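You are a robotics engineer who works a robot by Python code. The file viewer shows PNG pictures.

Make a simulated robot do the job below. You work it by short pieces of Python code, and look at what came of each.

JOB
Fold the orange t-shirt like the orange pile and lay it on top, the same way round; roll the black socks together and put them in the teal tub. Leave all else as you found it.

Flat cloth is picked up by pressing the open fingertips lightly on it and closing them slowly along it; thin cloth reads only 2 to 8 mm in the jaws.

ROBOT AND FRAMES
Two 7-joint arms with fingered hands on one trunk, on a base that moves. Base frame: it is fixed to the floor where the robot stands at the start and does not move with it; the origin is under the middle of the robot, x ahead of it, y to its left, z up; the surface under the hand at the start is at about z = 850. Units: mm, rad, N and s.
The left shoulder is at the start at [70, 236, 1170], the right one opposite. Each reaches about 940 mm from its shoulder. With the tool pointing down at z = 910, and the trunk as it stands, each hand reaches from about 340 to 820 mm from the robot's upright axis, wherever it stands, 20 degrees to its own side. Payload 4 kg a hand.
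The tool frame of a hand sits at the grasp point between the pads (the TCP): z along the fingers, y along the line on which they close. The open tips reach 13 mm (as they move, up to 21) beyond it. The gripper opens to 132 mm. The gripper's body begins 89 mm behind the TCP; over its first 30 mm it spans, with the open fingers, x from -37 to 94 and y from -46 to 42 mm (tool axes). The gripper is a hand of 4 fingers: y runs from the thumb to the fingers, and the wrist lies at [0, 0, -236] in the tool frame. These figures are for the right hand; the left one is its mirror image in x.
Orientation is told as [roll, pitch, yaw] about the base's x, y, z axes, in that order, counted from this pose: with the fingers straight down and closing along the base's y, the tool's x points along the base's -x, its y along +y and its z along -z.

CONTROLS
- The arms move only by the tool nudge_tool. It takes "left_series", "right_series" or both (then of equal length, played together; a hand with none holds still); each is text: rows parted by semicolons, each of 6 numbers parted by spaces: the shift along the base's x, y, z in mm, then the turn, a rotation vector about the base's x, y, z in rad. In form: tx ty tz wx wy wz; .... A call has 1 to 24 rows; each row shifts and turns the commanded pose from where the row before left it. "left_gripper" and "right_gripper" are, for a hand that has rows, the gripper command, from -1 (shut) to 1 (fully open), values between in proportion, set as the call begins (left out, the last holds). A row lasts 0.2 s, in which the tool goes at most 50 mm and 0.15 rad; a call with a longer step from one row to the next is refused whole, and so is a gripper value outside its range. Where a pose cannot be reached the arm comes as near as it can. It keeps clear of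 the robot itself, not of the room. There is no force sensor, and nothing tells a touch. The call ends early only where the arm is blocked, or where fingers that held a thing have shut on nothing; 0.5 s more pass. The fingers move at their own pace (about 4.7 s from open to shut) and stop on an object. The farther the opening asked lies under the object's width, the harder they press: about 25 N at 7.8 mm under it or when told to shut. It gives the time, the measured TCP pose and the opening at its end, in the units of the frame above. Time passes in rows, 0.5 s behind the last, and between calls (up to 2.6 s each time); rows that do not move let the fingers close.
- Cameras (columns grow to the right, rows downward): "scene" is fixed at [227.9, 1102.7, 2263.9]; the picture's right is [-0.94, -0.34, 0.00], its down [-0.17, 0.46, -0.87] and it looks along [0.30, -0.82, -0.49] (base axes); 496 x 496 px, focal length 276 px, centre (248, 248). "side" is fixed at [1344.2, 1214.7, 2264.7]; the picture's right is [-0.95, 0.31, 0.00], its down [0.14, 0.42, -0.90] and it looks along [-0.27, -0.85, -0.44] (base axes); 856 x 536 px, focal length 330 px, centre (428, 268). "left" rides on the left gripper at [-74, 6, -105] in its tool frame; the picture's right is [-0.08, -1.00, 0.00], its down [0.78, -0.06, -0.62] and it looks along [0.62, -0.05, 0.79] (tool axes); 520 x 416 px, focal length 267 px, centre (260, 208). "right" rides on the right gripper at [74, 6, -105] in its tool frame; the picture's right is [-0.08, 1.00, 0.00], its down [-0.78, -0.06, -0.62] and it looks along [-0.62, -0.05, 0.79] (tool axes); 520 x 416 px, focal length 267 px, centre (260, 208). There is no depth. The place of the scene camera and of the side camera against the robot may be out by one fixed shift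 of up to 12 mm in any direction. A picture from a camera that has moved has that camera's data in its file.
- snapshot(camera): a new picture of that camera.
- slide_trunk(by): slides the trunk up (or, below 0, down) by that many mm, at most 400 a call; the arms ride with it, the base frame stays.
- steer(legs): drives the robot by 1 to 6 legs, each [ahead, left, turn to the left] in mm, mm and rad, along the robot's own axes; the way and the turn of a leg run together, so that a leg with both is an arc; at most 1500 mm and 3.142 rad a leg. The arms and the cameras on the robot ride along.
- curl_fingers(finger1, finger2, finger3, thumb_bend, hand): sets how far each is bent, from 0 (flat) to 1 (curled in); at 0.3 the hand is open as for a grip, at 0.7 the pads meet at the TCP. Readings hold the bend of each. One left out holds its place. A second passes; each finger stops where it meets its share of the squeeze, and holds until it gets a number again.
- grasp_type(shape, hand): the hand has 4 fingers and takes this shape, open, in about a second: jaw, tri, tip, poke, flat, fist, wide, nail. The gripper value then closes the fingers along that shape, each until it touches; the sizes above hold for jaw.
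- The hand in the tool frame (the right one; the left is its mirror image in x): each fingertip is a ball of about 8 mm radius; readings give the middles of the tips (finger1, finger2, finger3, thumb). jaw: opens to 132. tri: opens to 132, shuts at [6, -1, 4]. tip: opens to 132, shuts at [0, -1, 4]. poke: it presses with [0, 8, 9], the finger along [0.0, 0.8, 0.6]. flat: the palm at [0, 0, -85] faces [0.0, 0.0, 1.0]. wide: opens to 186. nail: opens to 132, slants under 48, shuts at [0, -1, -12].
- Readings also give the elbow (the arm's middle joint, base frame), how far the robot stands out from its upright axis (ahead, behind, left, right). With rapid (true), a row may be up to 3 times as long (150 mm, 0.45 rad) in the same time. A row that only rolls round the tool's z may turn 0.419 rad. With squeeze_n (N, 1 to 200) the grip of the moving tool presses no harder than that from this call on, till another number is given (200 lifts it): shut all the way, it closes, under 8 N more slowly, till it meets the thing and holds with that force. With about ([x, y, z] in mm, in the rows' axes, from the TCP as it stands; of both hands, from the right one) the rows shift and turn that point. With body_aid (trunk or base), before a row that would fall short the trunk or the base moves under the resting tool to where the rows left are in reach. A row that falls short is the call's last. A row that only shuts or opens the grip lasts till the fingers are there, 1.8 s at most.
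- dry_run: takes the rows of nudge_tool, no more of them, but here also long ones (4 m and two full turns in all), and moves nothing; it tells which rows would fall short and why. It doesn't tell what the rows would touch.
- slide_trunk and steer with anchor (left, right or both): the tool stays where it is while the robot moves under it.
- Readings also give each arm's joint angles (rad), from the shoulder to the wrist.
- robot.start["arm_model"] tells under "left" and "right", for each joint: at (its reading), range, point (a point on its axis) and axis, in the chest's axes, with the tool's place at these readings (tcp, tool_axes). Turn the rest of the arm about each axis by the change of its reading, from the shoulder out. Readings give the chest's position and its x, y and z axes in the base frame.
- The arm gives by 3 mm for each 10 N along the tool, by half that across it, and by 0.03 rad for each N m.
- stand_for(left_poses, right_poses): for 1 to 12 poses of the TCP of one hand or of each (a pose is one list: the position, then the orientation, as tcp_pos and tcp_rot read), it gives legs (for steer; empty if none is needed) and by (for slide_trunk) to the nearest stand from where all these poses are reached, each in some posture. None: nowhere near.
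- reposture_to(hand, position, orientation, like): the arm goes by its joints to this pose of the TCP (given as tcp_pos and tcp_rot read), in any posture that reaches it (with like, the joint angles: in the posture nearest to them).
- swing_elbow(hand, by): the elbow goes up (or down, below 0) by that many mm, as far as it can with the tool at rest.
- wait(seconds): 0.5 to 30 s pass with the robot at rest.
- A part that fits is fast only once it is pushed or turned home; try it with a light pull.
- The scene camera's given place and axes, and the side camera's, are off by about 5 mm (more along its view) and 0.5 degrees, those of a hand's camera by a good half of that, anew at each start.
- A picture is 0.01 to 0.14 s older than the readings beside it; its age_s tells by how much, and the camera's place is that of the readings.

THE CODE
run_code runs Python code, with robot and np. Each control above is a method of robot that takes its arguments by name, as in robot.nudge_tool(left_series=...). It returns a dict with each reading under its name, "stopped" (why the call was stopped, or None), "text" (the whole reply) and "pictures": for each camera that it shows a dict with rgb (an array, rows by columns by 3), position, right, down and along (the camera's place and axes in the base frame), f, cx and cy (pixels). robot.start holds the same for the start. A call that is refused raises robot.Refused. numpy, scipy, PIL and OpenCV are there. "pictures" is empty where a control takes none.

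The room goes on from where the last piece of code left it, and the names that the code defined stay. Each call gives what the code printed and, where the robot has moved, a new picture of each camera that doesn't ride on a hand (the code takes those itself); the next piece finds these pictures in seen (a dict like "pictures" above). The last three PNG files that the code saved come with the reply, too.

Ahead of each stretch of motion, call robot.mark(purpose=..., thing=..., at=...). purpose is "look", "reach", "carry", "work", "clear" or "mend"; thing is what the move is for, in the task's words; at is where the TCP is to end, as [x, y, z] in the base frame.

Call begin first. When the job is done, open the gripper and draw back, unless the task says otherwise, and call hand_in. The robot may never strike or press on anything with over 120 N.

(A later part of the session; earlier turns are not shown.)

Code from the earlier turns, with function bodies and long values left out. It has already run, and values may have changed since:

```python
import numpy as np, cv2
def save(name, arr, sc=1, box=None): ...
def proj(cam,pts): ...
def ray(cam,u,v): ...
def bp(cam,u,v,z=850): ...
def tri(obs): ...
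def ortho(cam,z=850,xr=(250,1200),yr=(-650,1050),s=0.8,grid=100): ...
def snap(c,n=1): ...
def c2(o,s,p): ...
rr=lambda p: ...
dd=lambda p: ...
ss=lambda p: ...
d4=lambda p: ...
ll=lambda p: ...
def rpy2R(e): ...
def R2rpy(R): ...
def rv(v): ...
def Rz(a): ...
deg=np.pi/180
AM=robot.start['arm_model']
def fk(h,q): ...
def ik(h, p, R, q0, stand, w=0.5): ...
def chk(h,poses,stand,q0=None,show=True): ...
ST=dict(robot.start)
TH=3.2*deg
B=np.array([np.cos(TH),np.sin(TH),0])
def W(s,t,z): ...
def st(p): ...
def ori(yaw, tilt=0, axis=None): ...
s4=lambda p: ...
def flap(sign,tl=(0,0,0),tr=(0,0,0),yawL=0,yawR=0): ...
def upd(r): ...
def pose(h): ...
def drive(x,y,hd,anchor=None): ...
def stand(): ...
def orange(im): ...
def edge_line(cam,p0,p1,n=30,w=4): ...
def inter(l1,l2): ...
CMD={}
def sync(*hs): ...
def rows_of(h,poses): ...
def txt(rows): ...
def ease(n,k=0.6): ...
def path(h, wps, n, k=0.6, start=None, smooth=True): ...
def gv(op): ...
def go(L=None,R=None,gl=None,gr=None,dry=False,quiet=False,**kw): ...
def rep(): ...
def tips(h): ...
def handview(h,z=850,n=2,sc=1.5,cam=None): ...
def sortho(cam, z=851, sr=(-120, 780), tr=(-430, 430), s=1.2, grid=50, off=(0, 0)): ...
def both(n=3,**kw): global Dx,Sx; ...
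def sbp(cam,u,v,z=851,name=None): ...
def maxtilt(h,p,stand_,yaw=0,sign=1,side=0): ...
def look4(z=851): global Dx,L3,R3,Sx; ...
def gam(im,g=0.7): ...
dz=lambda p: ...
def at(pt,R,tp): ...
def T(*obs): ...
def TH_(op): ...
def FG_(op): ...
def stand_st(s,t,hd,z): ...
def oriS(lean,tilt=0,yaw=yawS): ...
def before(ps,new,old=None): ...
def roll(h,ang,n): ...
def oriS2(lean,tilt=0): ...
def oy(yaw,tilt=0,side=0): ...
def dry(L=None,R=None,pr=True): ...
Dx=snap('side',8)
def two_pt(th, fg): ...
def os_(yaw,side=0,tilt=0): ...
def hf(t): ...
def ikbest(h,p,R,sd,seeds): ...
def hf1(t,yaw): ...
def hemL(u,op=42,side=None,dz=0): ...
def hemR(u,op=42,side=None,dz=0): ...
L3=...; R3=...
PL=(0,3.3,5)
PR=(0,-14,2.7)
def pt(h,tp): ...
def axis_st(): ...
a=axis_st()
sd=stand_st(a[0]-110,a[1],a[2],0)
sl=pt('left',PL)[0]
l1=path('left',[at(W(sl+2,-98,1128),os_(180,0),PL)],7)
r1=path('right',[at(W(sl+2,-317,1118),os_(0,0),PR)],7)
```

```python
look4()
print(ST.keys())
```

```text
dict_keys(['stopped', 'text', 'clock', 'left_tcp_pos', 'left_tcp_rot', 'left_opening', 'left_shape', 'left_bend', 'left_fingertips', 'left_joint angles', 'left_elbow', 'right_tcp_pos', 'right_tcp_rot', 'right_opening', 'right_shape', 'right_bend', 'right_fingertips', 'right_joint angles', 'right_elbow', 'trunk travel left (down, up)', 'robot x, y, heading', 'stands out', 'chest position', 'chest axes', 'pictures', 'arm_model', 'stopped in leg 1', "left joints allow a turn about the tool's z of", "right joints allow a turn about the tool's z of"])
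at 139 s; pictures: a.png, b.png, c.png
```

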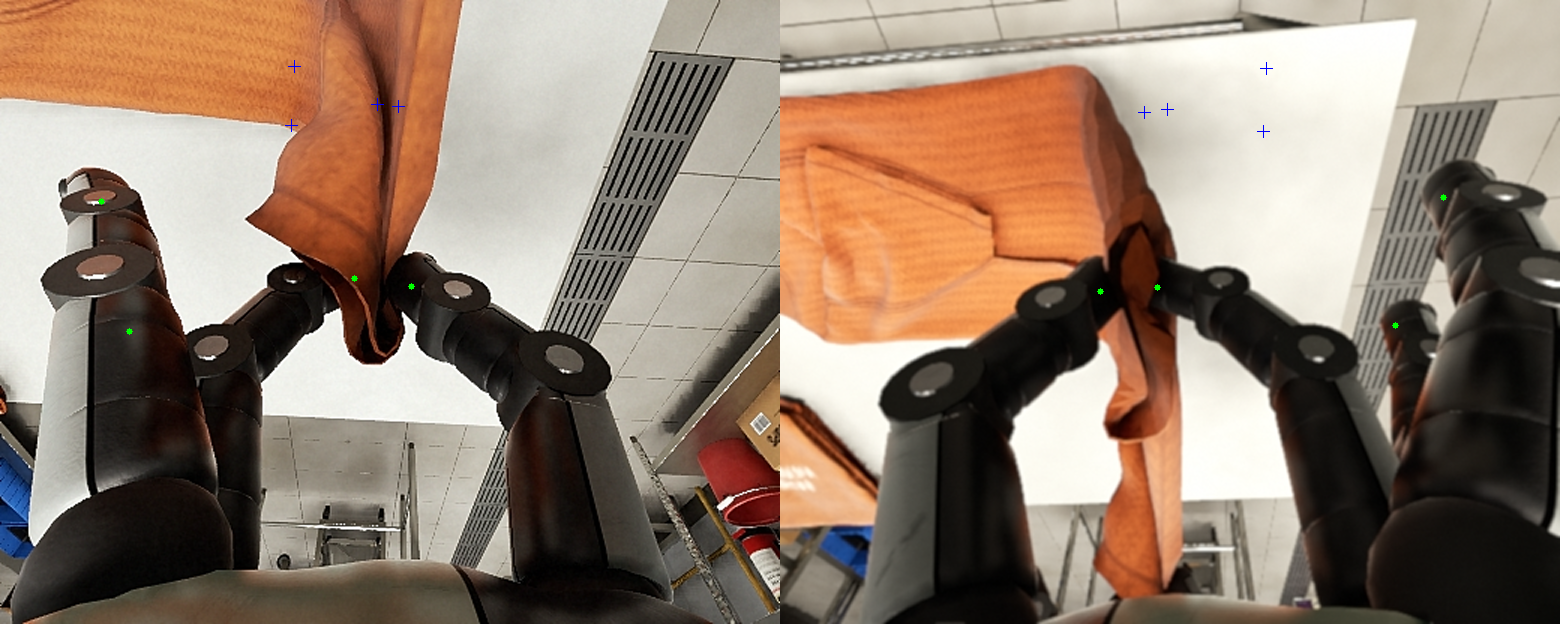

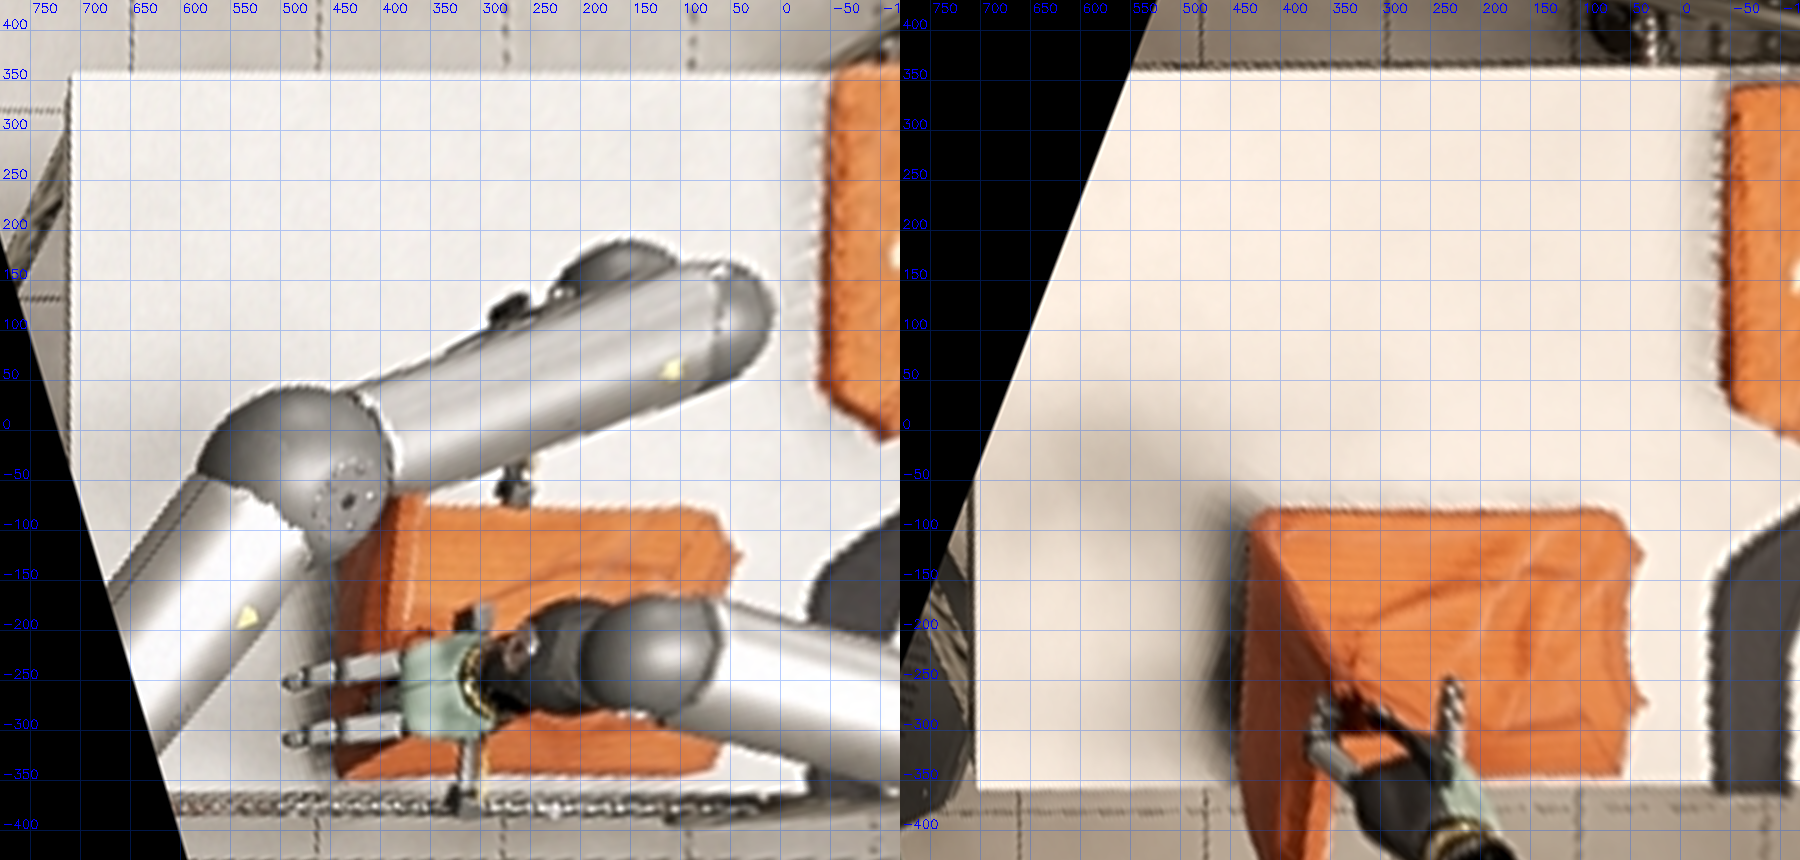

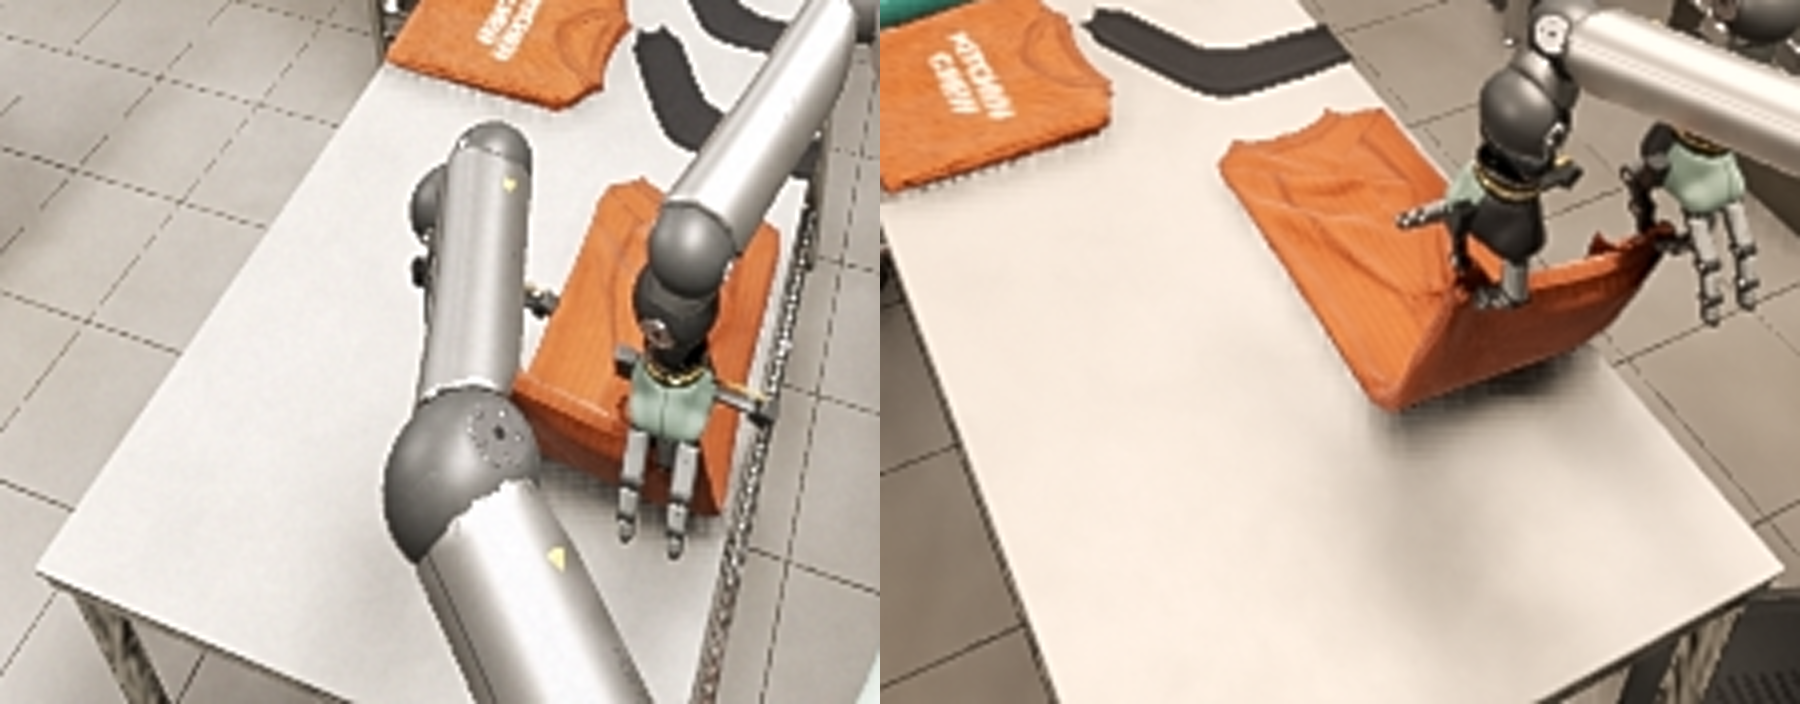

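```python
robot.mark(purpose='work',thing='orange t-shirt (fold hem to shoulders)',at=[float(v) for v in W(75,-98,880)])
sd=stand_st(753.7-258,-662.6,-17,1410)
r=drive(*sd[:3]); print(r['stopped']); sync(); rep()
print(pt('left',PL),pt('right',PR),axis_st())
look4()
```

```text
None
left [ 645.4  281.3 1132.8] st [245.2 -99.1] err [0. 0. 0.] rot err 0.000 open 0.0 bend [0.18, 0.67, 0.14, 0.7] tips [[-23.2, 83.5, 1.6], [-0.2, 12.8, 6.3], [22.9, 89.0, -1.0], [0.0, -6.1, 4.0]] q [1.852, -0.236, -2.075, 0.894, -1.281, 0.565, 1.44]
right [ 426.5  279.9 1120.3] st [ 256.  -317.7] err [0. 0. 0.] rot err 0.000 open 6.5 bend [0.26, 0.75, 0.27, 0.61] tips [[23.9, 78.4, 3.7], [0.4, -4.5, 2.5], [-23.8, 78.4, 4.8], [-0.3, -23.5, 3.2]] q [1.972, 0.555, -1.944, 2.26, -1.239, 0.161, 1.368]
t 141.9 chest z 1410.0
[ 241.9  -99.1 1127.8] [ 242.  -317.7 1117.6] [ 493.9 -663.2  -16.8]
at 142 s; pictures: scene, side, a.png, b.png, c.png
```

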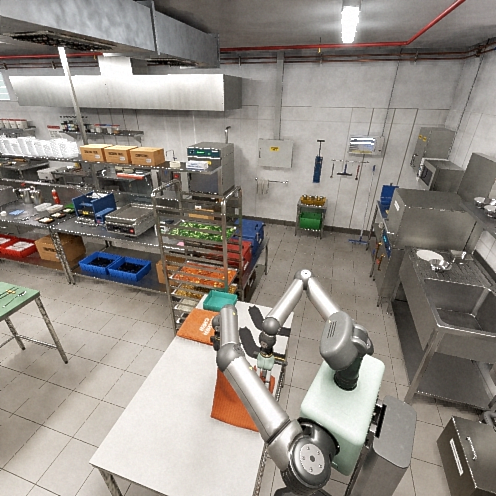

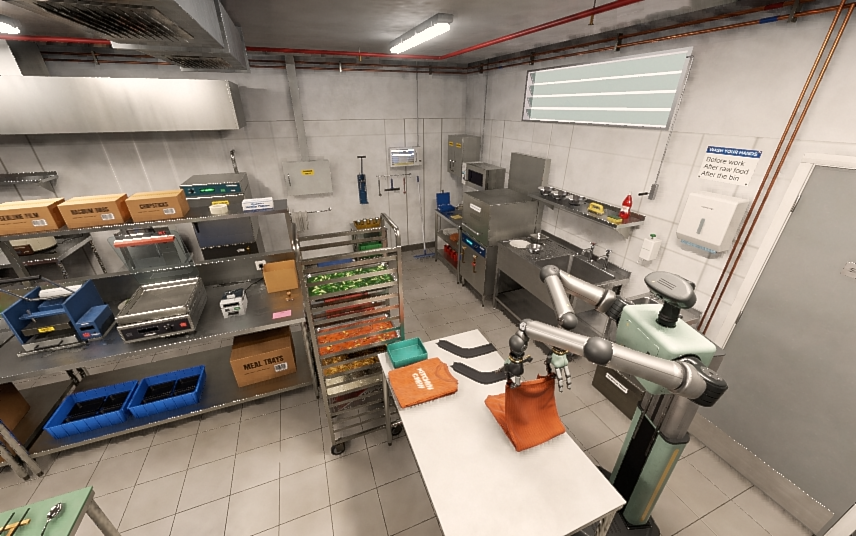

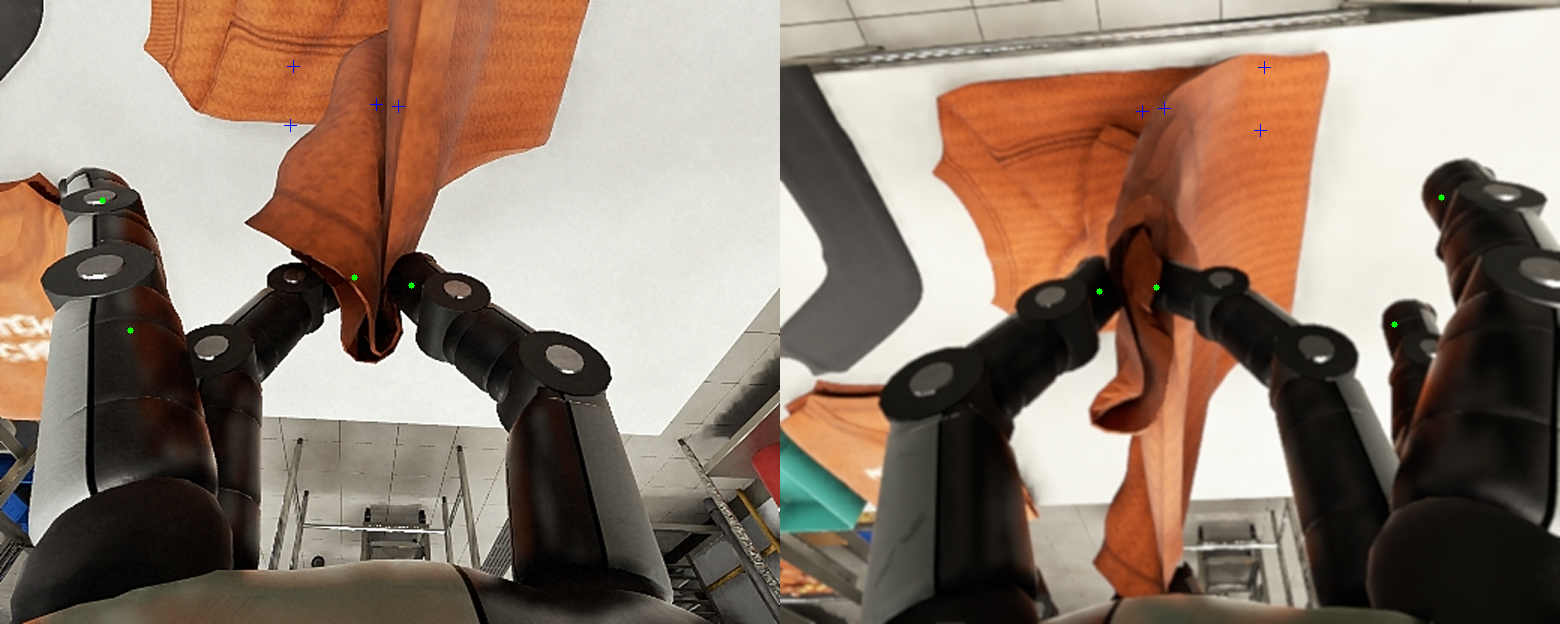

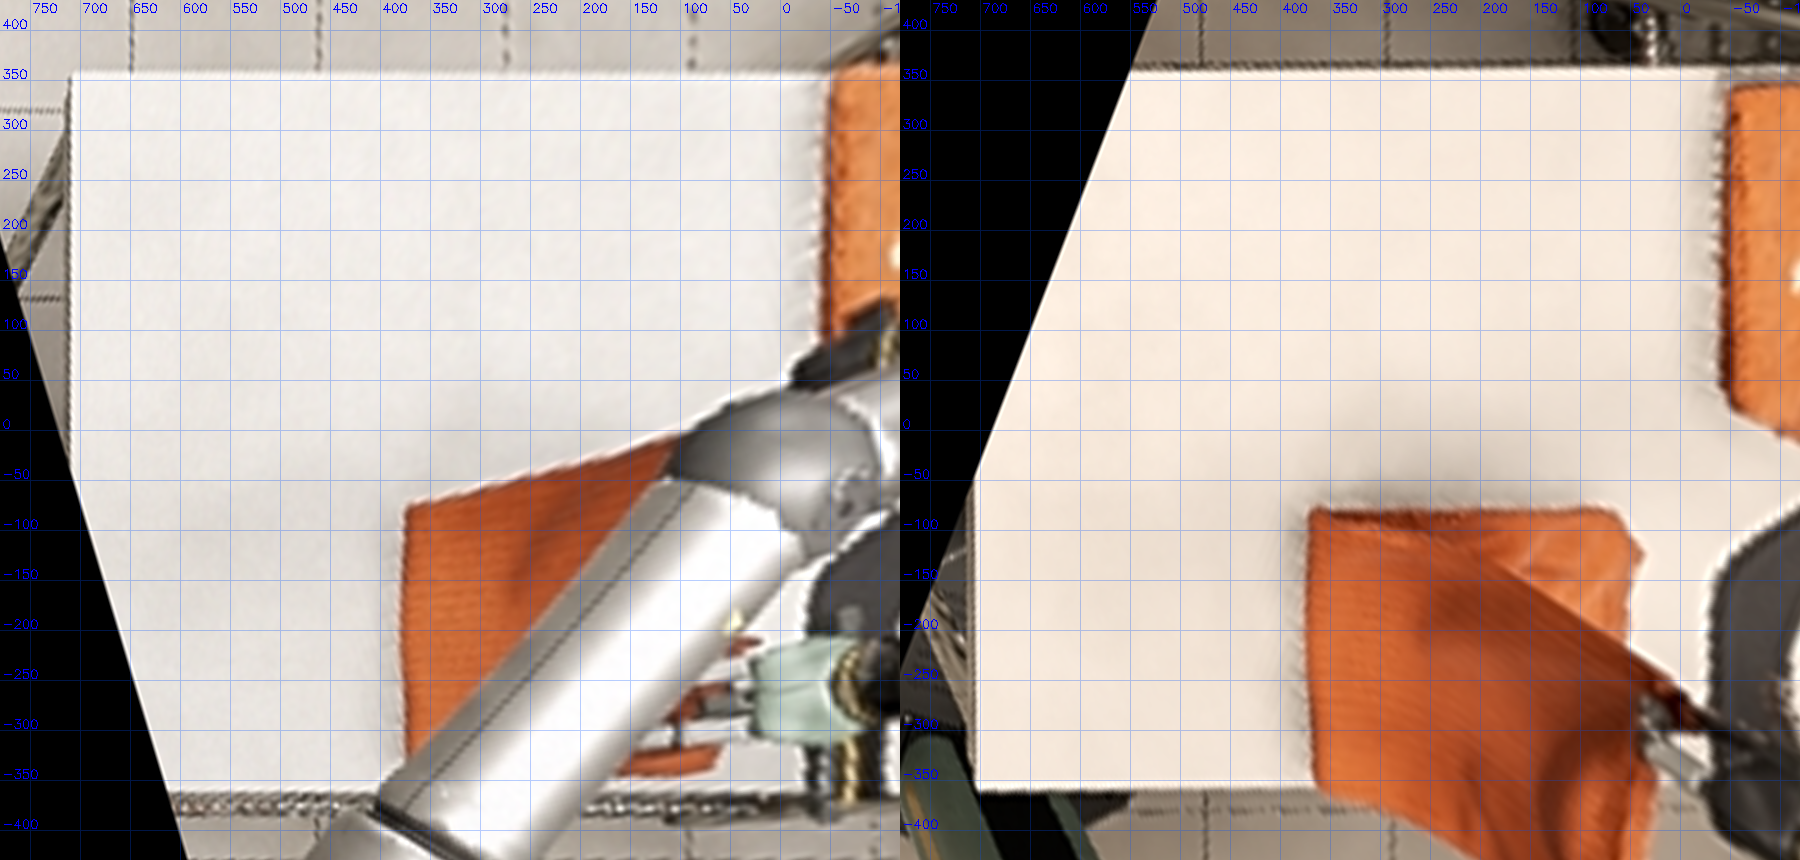

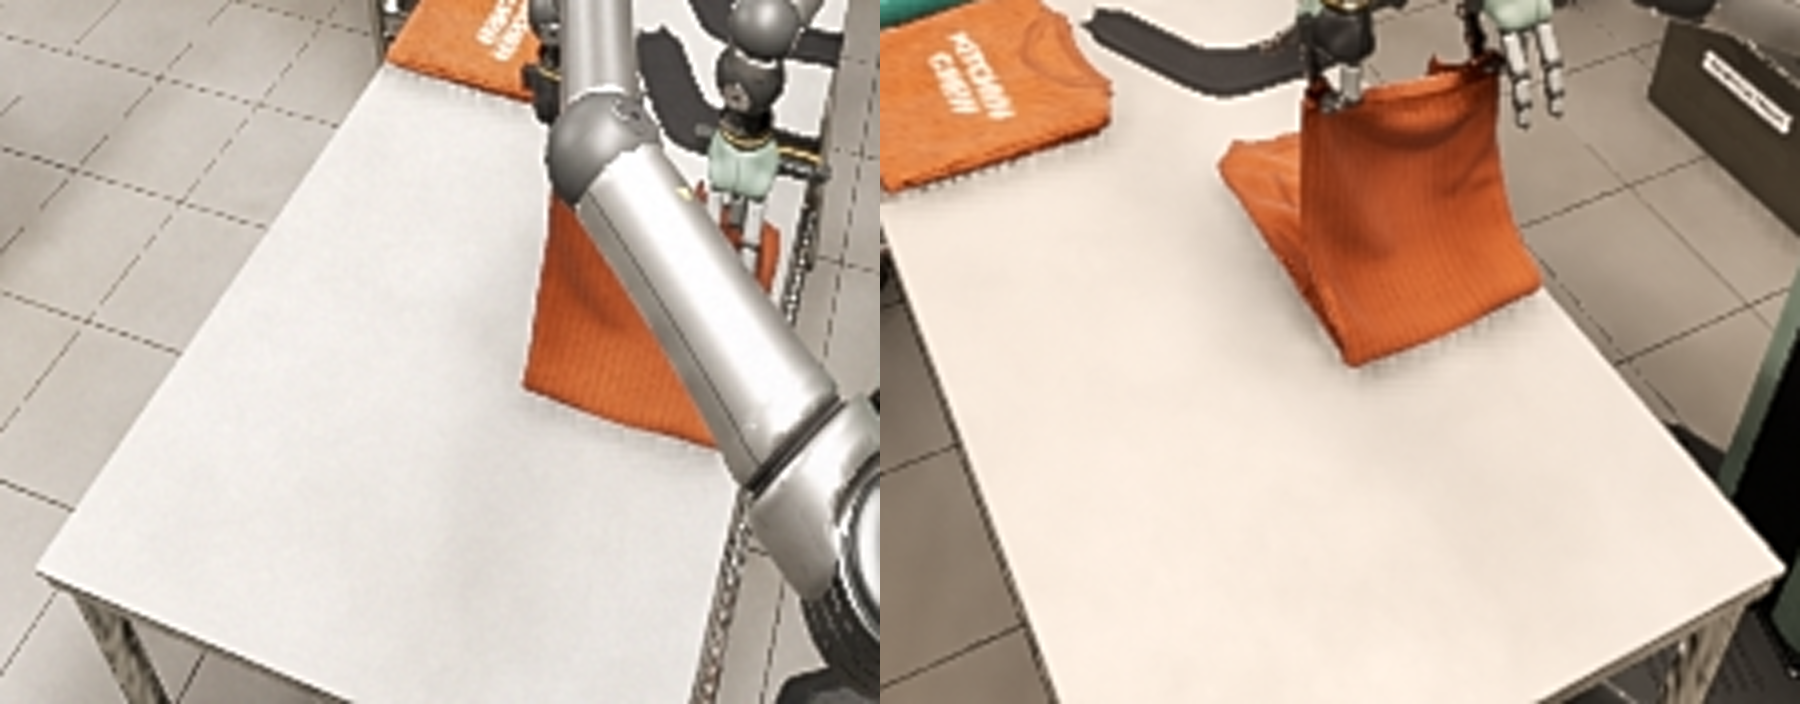

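```python
for z in (852,860,868):
    print(z,'L fold far',sbp(L3,548/1.5,146/1.5,z),'L fold mid',sbp(L3,588/1.5,2/1.5,z),'R fold near',sbp(R3,(1326-780)/1.5,55/1.5,z),'R mid',sbp(R3,(1312-780)/1.5,180/1.5,z),sbp(R3,(1294-780)/1.5,305/1.5,z))
print('neck L',sbp(L3,145/1.5,47/1.5,853),'sh',sbp(L3,195/1.5,108/1.5,853),'edge',sbp(L3,290/1.5,124/1.5,853))
print('R sh',sbp(R3,(937-780)/1.5,97/1.5,853),'neck',sbp(R3,(934-780)/1.5,172/1.5,853),sbp(R3,(992-780)/1.5,303/1.5,853),'backneck',sbp(R3,(985-780)/1.5,245/1.5,853), 'edge',sbp(R3,(1150-780)/1.5,70/1.5,853))
save('a.png',np.hstack([sortho(L3,z=856,sr=(-50,500),tr=(-400,0),s=1.6),sortho(R3,z=856,sr=(-50,500),tr=(-400,0),s=1.6)]))
save('b.png',Dx['rgb'],sc=8,box=(470,350,590,460))
```

```text
852 L fold far [392.5 -77.6] L fold mid [ 389.1 -183. ] R fold near [ 381.8 -347.2] R mid [ 385.1 -247.2] [385.2 -99.3]
860 L fold far [389.3 -79.5] L fold mid [ 386.  -182.7] R fold near [ 379.2 -348.1] R mid [ 382.4 -250.3] [ 382.6 -105.5]
868 L fold far [386.1 -81.5] L fold mid [ 382.9 -182.5] R fold near [ 376.6 -349.1] R mid [ 379.8 -253.4] [ 379.9 -111.8]
neck L [  44. -127.] sh [ 74.3 -84.7] edge [156.1 -78.1]
R sh [  64.  -341.5] neck [  34.3 -281.5] [  35.2 -129.5] backneck [  54.2 -203.8] edge [ 242.4 -347.5]
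at 142 s; pictures: a.png, b.png
```

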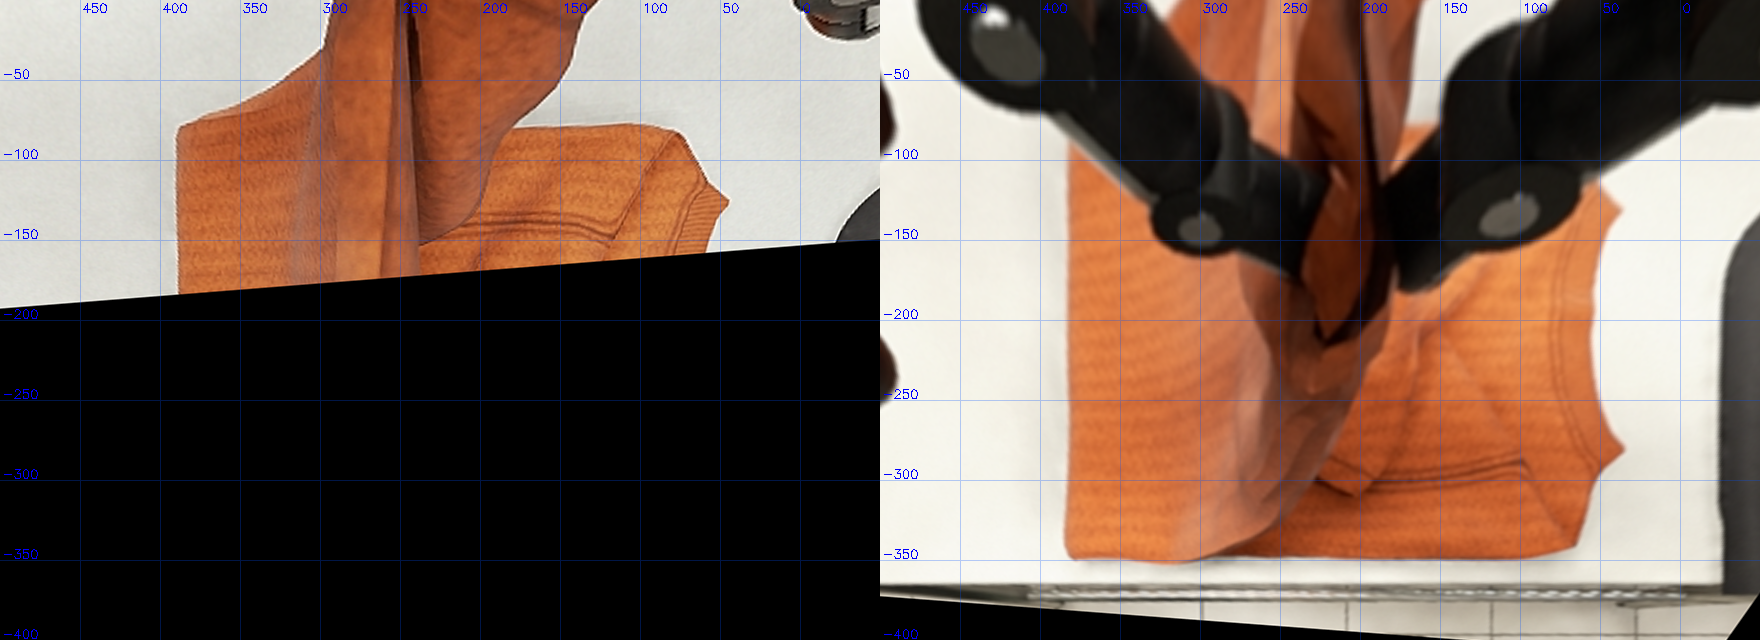

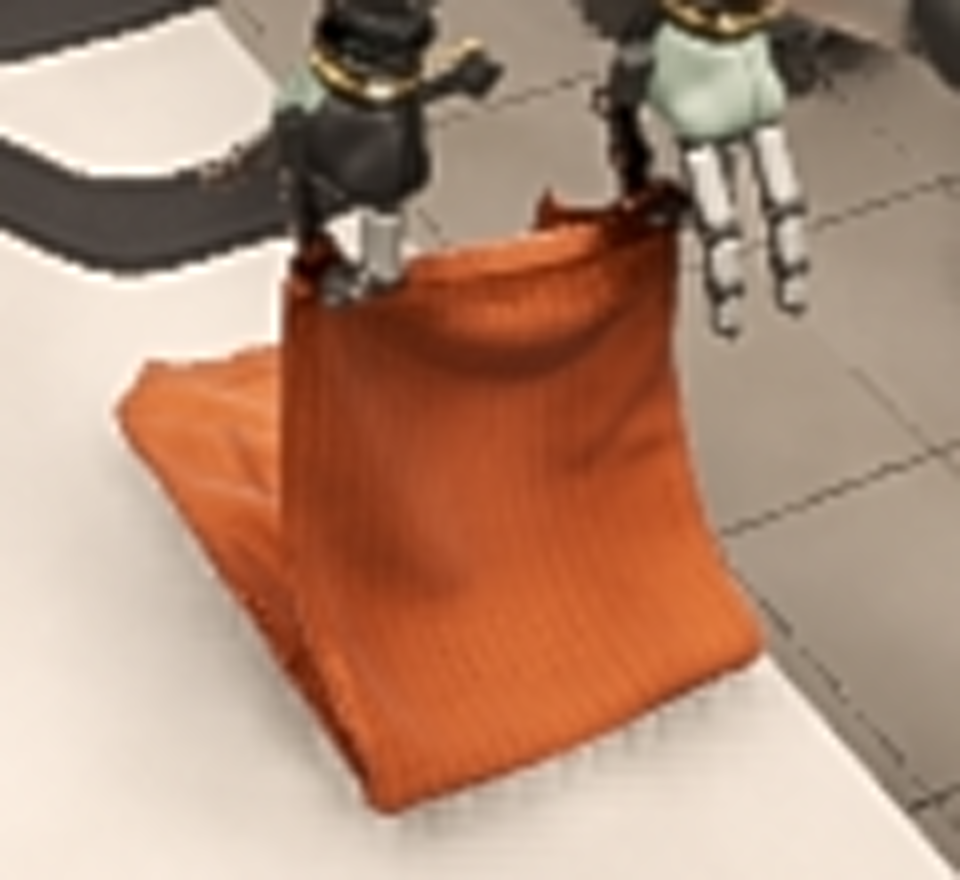

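```python
print(ST['trunk travel left (down, up)'], ST['stands out'])
def seq(sb,tb,hd,z,show=False):
    sd=stand_st(sb,tb,hd,z); out=[]
    for h,t,tp,yaw in (('left',-99,PL,180),('right',-318,PR,0)):
        q=np.array(ST[h+'_joint angles']); w=0
        # anchored drive
        s0=axis_st()
        for u in np.linspace(.2,1,5):
            sdi=stand_st(s0[0]+(sb-s0[0])*u,s0[1]+(tb-s0[1])*u,s0[2]+(hd-s0[2])*u,1410+(z-1410)*u)
            q,e=chk(h,[CMD[h]],sdi,q,show=False); w=max(w,e)
        ps=[at(W(s,t,zz),os_(yaw,sdv),tp) for s,zz,sdv in((242,1125,0),(180,1060,-3),(120,980,-6),(85,915,-8),(72,875,-8))]
        q,e=chk(h,ps,sd,q,show=show); out+=[round(w,1),round(e,1)]
        # pick-up
        lean=8 if h=='left' else -8
        if h=='right': q=q.copy(); q[6]-=np.pi
        ps=[at(W(s,t,zz),os_(180,sdv,lean),PL) for s,zz,sdv in((85,865,0),(100,950,5),(150,1050,15),(220,1140,25),(280,1230,30))]
        q,e=chk(h,ps,sd,q,show=show); out+=[round(e,1)]
    return out
for sb in (140,180,220,260):
    for hd,tb in ((-17,-663),(-8,-650)):
        print(sb,hd,seq(sb,tb,hd,1410))
```

```text
[-890.0, 50.0] [670.0, 290.0, 300.0, 470.0]
140 -17 [np.float64(0.0), np.float64(0.0), np.float64(0.0), np.float64(15.2), np.float64(14.9), np.float64(142.4)]
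140 -8 [np.float64(0.0), np.float64(0.0), np.float64(0.0), np.float64(0.0), np.float64(0.0), np.float64(108.8)]
180 -17 [np.float64(0.0), np.float64(0.0), np.float64(0.0), np.float64(0.0), np.float64(0.0), np.float64(113.8)]
180 -8 [np.float64(0.0), np.float64(0.0), np.float64(0.0), np.float64(0.0), np.float64(0.0), np.float64(80.5)]
220 -17 [np.float64(0.0), np.float64(0.0), np.float64(0.0), np.float64(0.0), np.float64(0.0), np.float64(85.8)]
220 -8 [np.float64(0.0), np.float64(16.3), np.float64(0.0), np.float64(0.0), np.float64(0.0), np.float64(52.7)]
260 -17 [np.float64(0.0), np.float64(4.5), np.float64(0.0), np.float64(0.0), np.float64(0.0), np.float64(58.0)]
260 -8 [np.float64(0.0), np.float64(11.4), np.float64(176.3), np.float64(0.0), np.float64(0.0), np.float64(26.0)]
at 142 s; pictures: none, as the robot has not moved
```

```python
def pair(sc,tc,z,phi,beta,lam=8,w=219,tp=(0,0,5)):
    c=W(sc,tc,z); Q=Rz(phi*deg)
    L=at(c+Q@B*w/2,Q@os_(180,beta,lam),tp); R=at(c-Q@B*w/2,Q@os_(180,beta,-lam),tp)
    return L,R
def seq2(sb,tb,hd,z,keys,show=False):
    sd=stand_st(sb,tb,hd,z); out=[]
    for i,(h,t,tp,yaw) in enumerate((('left',-99,PL,180),('right',-318,PR,0))):
        q=np.array(ST[h+'_joint angles']); w=0
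        s0=axis_st()
        for u in np.linspace(.2,1,5):
            sdi=stand_st(s0[0]+(sb-s0[0])*u,s0[1]+(tb-s0[1])*u,s0[2]+(hd-s0[2])*u,1410+(z-1410)*u)
            q,e=chk(h,[CMD[h]],sdi,q,show=False); w=max(w,e)
        ps=[at(W(s,t,zz),os_(yaw,sdv),tp) for s,zz,sdv in((242,1125,0),(180,1060,-3),(120,980,-6),(85,915,-8),(72,875,-8))]
        q,e=chk(h,ps,sd,q,show=show); out+=[h,int(w),int(e)]
        if h=='right': q=q.copy(); q[6]-=np.pi
        es=[]
        for k in keys:
            q,e=chk(h,[pair(*k)[i]],sd,q,show=show); es.append(int(e))
        out+=[es]
    return out
keys=[(85,-208,865,0,0),(105,-208,950,0,0),(140,-208,1050,0,0),(175,-200,1140,8,0),(190,-170,1210,25,8),(190,-130,1240,50,20),(190,-90,1245,75,35),(190,-50,1245,90,45)]
for sb in (160,200,240):
    for hd,tb in ((-17,-663),(-10,-653)):
        print(sb,hd,seq2(sb,tb,hd,1410,keys))
seq2(200,-663,-17,1410,keys,True)
```

```text
160 -17 ['left', 0, 0, [0, 0, 0, 0, 0, 0, 0, 14], 'right', 0, 0, [0, 0, 0, 0, 0, 0, 0, 0]]
160 -10 ['left', 0, 0, [0, 0, 0, 0, 0, 0, 0, 13], 'right', 0, 0, [0, 0, 0, 0, 0, 0, 0, 0]]
200 -17 ['left', 0, 0, [0, 0, 0, 0, 0, 0, 0, 30], 'right', 0, 0, [0, 0, 0, 0, 0, 0, 0, 0]]
200 -10 ['left', 0, 0, [0, 0, 0, 0, 0, 0, 0, 28], 'right', 0, 0, [0, 0, 0, 0, 0, 0, 0, 1]]
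240 -17 ['left', 0, 0, [0, 0, 0, 0, 0, 0, 0, 44], 'right', 0, 0, [0, 0, 0, 0, 0, 0, 0, 20]]
240 -10 ['left', 0, 20, [4, 0, 0, 0, 0, 0, 0, 41], 'right', 0, 0, [0, 0, 0, 0, 0, 0, 0, 21]]
left [ 645.  281. 1130.] err 0.0 0.000 1.99 0.63 -2.08 1.82 -1.25 0.27 1.44
left [ 649.  219. 1065.] err 0.0 0.000 1.84 0.40 -2.09 1.65 -1.20 0.22 1.51
left [652. 159. 985.] err 0.0 0.000 1.67 0.15 -2.14 1.35 -1.15 0.21 1.51
left [654. 124. 920.] err 0.0 0.000 1.52 -0.04 -2.22 1.06 -1.11 0.25 1.46
left [655. 111. 880.] err 0.0 0.000 1.42 -0.13 -2.29 0.87 -1.07 0.28 1.42
left [656. 121. 870.] err 0.0 0.000 1.40 -0.01 -2.24 0.87 -0.97 0.40 1.32
left [654. 141. 955.] err 0.0 0.000 1.58 0.14 -2.15 1.18 -1.06 0.36 1.39
left [ 653.  176. 1055.] err 0.0 0.000 1.78 0.30 -2.09 1.42 -1.17 0.41 1.42
left [ 657.  227. 1145.] err 0.0 0.000 1.95 0.46 -2.04 1.56 -1.29 0.48 1.50
left [ 674.  275. 1215.] err 0.0 0.000 2.06 0.72 -1.96 1.67 -1.31 0.48 1.71
left [ 682.  314. 1245.] err 0.0 0.000 2.11 1.01 -1.88 1.94 -1.24 0.25 2.18
left [ 677.  335. 1249.] err 0.0 0.000 2.13 1.14 -1.87 2.28 -1.23 -0.20 2.76
left [ 688.  339. 1249.] err 10.4 0.102 1.67 1.14 -1.40 2.34 -1.44 -0.53 2.97
right [ 426.  280. 1128.] err 0.0 0.000 1.92 -0.27 -1.73 1.81 -1.24 0.27 1.79
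right [ 430.  218. 1063.] err 0.0 0.000 1.80 -0.09 -1.88 1.96 -1.13 0.08 1.74
right [433. 158. 984.] err 0.0 0.000 1.66 0.08 -2.06 1.99 -0.99 -0.10 1.55
right [435. 123. 920.] err 0.0 0.000 1.55 0.17 -2.18 1.92 -0.85 -0.19 1.37
right [436. 110. 880.] err 0.0 0.000 1.48 0.18 -2.24 1.85 -0.78 -0.22 1.28
right [436. 109. 870.] err 0.0 0.000 1.46 0.06 -2.27 1.87 -0.89 -0.44 -1.69
right [434. 129. 955.] err 0.0 0.000 1.62 0.04 -2.14 2.03 -1.04 -0.33 -1.51
right [ 432.  164. 1055.] err 0.0 0.000 1.81 -0.01 -1.93 2.13 -1.18 -0.11 -1.34
right [ 440.  184. 1145.] err 0.0 0.000 1.97 0.02 -1.75 2.13 -1.23 0.11 -1.46
right [ 480.  171. 1215.] err 0.0 0.000 2.14 0.02 -1.71 2.02 -1.30 0.29 -1.85
right [ 550.  137. 1245.] err 0.0 0.000 2.23 0.05 -1.81 1.96 -1.27 0.19 -2.39
right [ 632.  120. 1249.] err 0.0 0.000 2.23 0.13 -1.95 1.96 -1.08 -0.12 -2.87
right [ 700.  119. 1249.] err 0.3 0.003 2.53 -0.13 -2.54 1.92 -0.27 -0.17 -2.97
at 142 s; pictures: none, as the robot has not moved
```

```python
print(AM['left']['range'],AM['right']['range'])
def seq3(show=True,zc=1245,sb=-167):
    sd1=stand_st(170,-663,-17,1410)
    for i,h in enumerate(('left','right')):
        q=np.array([1.40,-0.01,-2.24,0.87,-0.97,0.40,1.32]) if i==0 else np.array([1.46,0.06,-2.27,1.87,-0.89,-0.44,-1.69])
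        keys=[(85,-208,865,0,0),(105,-208,950,0,0),(140,-208,1050,0,0),(175,-200,1140,8,0),(190,-170,1210,25,8),(200,-130,1240,45,20),(250,-70,1245,60,35),(300,-20,1245,73,50)]
        for k in keys: q,e=chk(h,[pair(*k)[i]],sd1,q,show=show)
        print('drive')
        sd2=stand_st(sb,-640,0,1410)
        sd3=stand_st(sb,-640,0,zc)
        for k,sd in [((-167,50,1245,90,55),sd2),((-167,150,1245,90,65),stand_st(sb,-640,0,1330)),((-167,250,1245,90,80),sd3),((-167,340,1235,90,88),sd3),((-167,300,1180,90,82),sd3),((-167,200,1080,90,70),sd3),((-167,100,980,90,60),sd3),((-167,30,895,90,55),sd3)]:
            q,e=chk(h,[pair(*k)[i]],sd,q,show=show)
seq3()
```

```text
[[-1.15192, 2.96706], [-0.40143, 2.56563], [-2.56563, 2.56563], [0.03491, 2.51327], [-1.46608, 1.46608], [-2.00713, 2.00713], [-3.00197, 3.00197]] [[-1.15192, 2.96706], [-0.40143, 2.56563], [-2.56563, 2.56563], [0.03491, 2.51327], [-1.46608, 1.46608], [-2.00713, 2.00713], [-3.00197, 3.00197]]
left [656. 121. 870.] err 0.0 0.000 1.42 0.08 -2.23 1.00 -0.95 0.35 1.32
left [654. 141. 955.] err 0.0 0.000 1.60 0.23 -2.16 1.27 -1.04 0.33 1.38
left [ 653.  176. 1055.] err 0.0 0.000 1.80 0.38 -2.10 1.50 -1.16 0.38 1.41
left [ 657.  227. 1145.] err 0.0 0.000 1.97 0.54 -2.06 1.61 -1.29 0.47 1.47
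left [ 674.  275. 1215.] err 0.0 0.000 2.09 0.78 -1.99 1.70 -1.32 0.48 1.66
left [ 689.  318. 1245.] err 0.0 0.000 2.14 1.07 -1.92 1.89 -1.25 0.31 1.99
left [ 721.  387. 1249.] err 0.0 0.000 2.15 1.38 -1.92 2.03 -1.12 0.05 2.08
left [ 744.  448. 1248.] err 0.0 0.000 2.12 1.62 -1.95 2.15 -0.90 -0.27 2.08
drive
left [ 807.  -12. 1248.] err 0.0 0.000 1.87 0.61 -1.83 1.94 -1.02 -0.70 2.85
left [ 906.   -7. 1247.] err 0.0 0.000 1.92 0.53 -1.86 1.65 -0.80 -0.67 2.61
left [1006.   -2. 1246.] err 0.0 0.000 1.94 0.38 -1.98 1.30 -0.45 -0.67 2.41
left [1096.    3. 1235.] err 0.0 0.000 1.77 0.13 -2.10 0.75 -0.16 -0.51 2.32
left [1056.    1. 1181.] err 0.0 0.000 1.80 0.26 -2.09 1.04 -0.23 -0.61 2.36
left [ 956.   -4. 1082.] err 0.0 0.000 1.81 0.43 -2.08 1.48 -0.41 -0.74 2.48
left [857. -10. 982.] err 0.0 0.000 1.74 0.52 -2.10 1.76 -0.52 -0.84 2.60
left [787. -14. 898.] err 0.0 0.000 1.65 0.54 -2.18 1.87 -0.44 -0.95 2.62
right [436. 109. 870.] err 0.0 0.000 1.44 -0.02 -2.24 1.83 -0.93 -0.43 -1.64
right [434. 129. 955.] err 0.0 0.000 1.59 -0.04 -2.10 1.98 -1.09 -0.32 -1.47
right [ 432.  164. 1055.] err 0.0 0.000 1.77 -0.08 -1.88 2.06 -1.22 -0.11 -1.32
right [ 440.  184. 1145.] err 0.0 0.000 1.93 -0.06 -1.70 2.06 -1.29 0.11 -1.44
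right [ 480.  171. 1215.] err 0.0 0.000 2.10 -0.06 -1.65 1.95 -1.36 0.28 -1.84
right [ 542.  153. 1245.] err 0.0 0.000 2.21 -0.09 -1.74 1.85 -1.35 0.22 -2.27
right [ 622.  191. 1249.] err 0.0 0.000 2.25 -0.27 -1.87 1.67 -1.27 0.03 -2.51
right [ 691.  235. 1248.] err 0.0 0.000 2.12 -0.37 -1.90 1.51 -1.25 -0.31 -2.74
drive
right [ 819. -232. 1248.] err 4.1 0.048 2.37 0.19 -2.54 1.98 -0.61 -0.50 -2.97
right [ 919. -226. 1247.] err 10.2 0.119 2.34 0.10 -2.54 1.68 -0.63 -0.47 -2.97
right [1018. -221. 1246.] err 18.4 0.202 2.22 -0.00 -2.54 1.30 -0.64 -0.55 -2.97
right [1108. -215. 1235.] err 38.8 0.331 1.97 -0.09 -2.54 0.87 -0.56 -0.56 -2.97
right [1068. -218. 1181.] err 28.0 0.275 2.00 -0.06 -2.54 1.05 -0.61 -0.59 -2.97
right [ 968. -223. 1082.] err 14.7 0.171 2.07 0.04 -2.54 1.46 -0.64 -0.65 -2.97
right [ 869. -229.  982.] err 8.9 0.106 2.04 0.11 -2.54 1.74 -0.64 -0.73 -2.97
right [ 799. -233.  898.] err 6.9 0.083 1.90 0.14 -2.54 1.85 -0.64 -0.87 -2.97
at 142 s; pictures: none, as the robot has not moved
```

```python
def pair(sc,tc,z,phi,beta,lam=0,w=219,tp=(0,0,5),betaR=None):
    c=W(sc,tc,z); Q=Rz(phi*deg)
    L=at(c+Q@B*w/2,Q@os_(180,beta,lam),tp); R=at(c-Q@B*w/2,Q@os_(0,beta if betaR is None else betaR,-lam),tp)
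    return L,R
def seq4(sb,tb,hd,show=False):
    sd1=stand_st(sb,tb,hd,1410); out=[]
    for i,h in enumerate(('left','right')):
        q=np.array([1.40,-0.01,-2.24,0.87,-0.97,0.40,1.32]) if i==0 else np.array([1.48,0.18,-2.24,1.85,-0.78,-0.22,1.28])
        keys=[(60,-208,862,0,-8),(85,-208,865,0,0),(105,-208,950,0,0),(140,-208,1050,0,0),(175,-200,1140,8,0),(190,-170,1210,25,8),(220,-130,1240,45,20),(280,-70,1245,62,35),(330,-20,1245,73,50)]
        es=[]
        for k in keys: q,e=chk(h,[pair(*k)[i]],sd1,q,show=show); es.append(int(e))
        out.append(es)
    return out
for a in ((150,-663,-17),(180,-663,-17),(200,-663,-17),(170,-655,-12)): print(a,seq4(*a))
sd=stand_st(175,-661,-16,1410)
r=drive(*sd[:3],anchor='both'); print(r['stopped']); sync(); rep()
print(pt('left',PL),pt('right',PR),axis_st())
look4()
```

```text
(150, -663, -17) [[0, 0, 0, 0, 0, 0, 0, 0, 0], [0, 0, 0, 0, 0, 0, 0, 22, 41]]
(180, -663, -17) [[0, 0, 0, 0, 0, 0, 0, 0, 0], [0, 0, 0, 0, 0, 0, 0, 3, 22]]
(200, -663, -17) [[0, 0, 0, 0, 0, 0, 0, 0, 0], [0, 0, 0, 0, 0, 0, 0, 0, 10]]
(170, -655, -12) [[0, 0, 0, 0, 0, 0, 0, 0, 0], [0, 0, 0, 0, 0, 0, 0, 0, 12]]
None
left [ 648.1  292.2 1133. ] st [255.9 -95.8] err [0. 0. 0.] rot err 0.000 open 0.0 bend [0.18, 0.67, 0.14, 0.7] tips [[-23.2, 83.5, 1.6], [-0.2, 12.8, 6.3], [22.9, 89.0, -1.0], [0.0, -6.1, 4.0]] q [1.99, 0.703, -2.039, 1.857, -1.295, 0.25, 1.401]
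right [ 429.3  290.8 1120.7] st [ 266.8 -314.3] err [0. 0. 0.] rot err 0.000 open 6.5 bend [0.26, 0.75, 0.27, 0.61] tips [[23.9, 78.4, 3.7], [0.4, -4.5, 2.5], [-23.8, 78.4, 4.8], [-0.3, -23.5, 3.2]] q [1.906, -0.335, -1.723, 1.745, -1.26, 0.264, 1.813]
t 149.2 chest z 1409.9
[ 252.6  -95.8 1128. ] [ 252.7 -314.3 1118.1] [ 184.9 -656.6  -16.4]
at 149 s; pictures: scene, side, a.png, b.png, c.png
```

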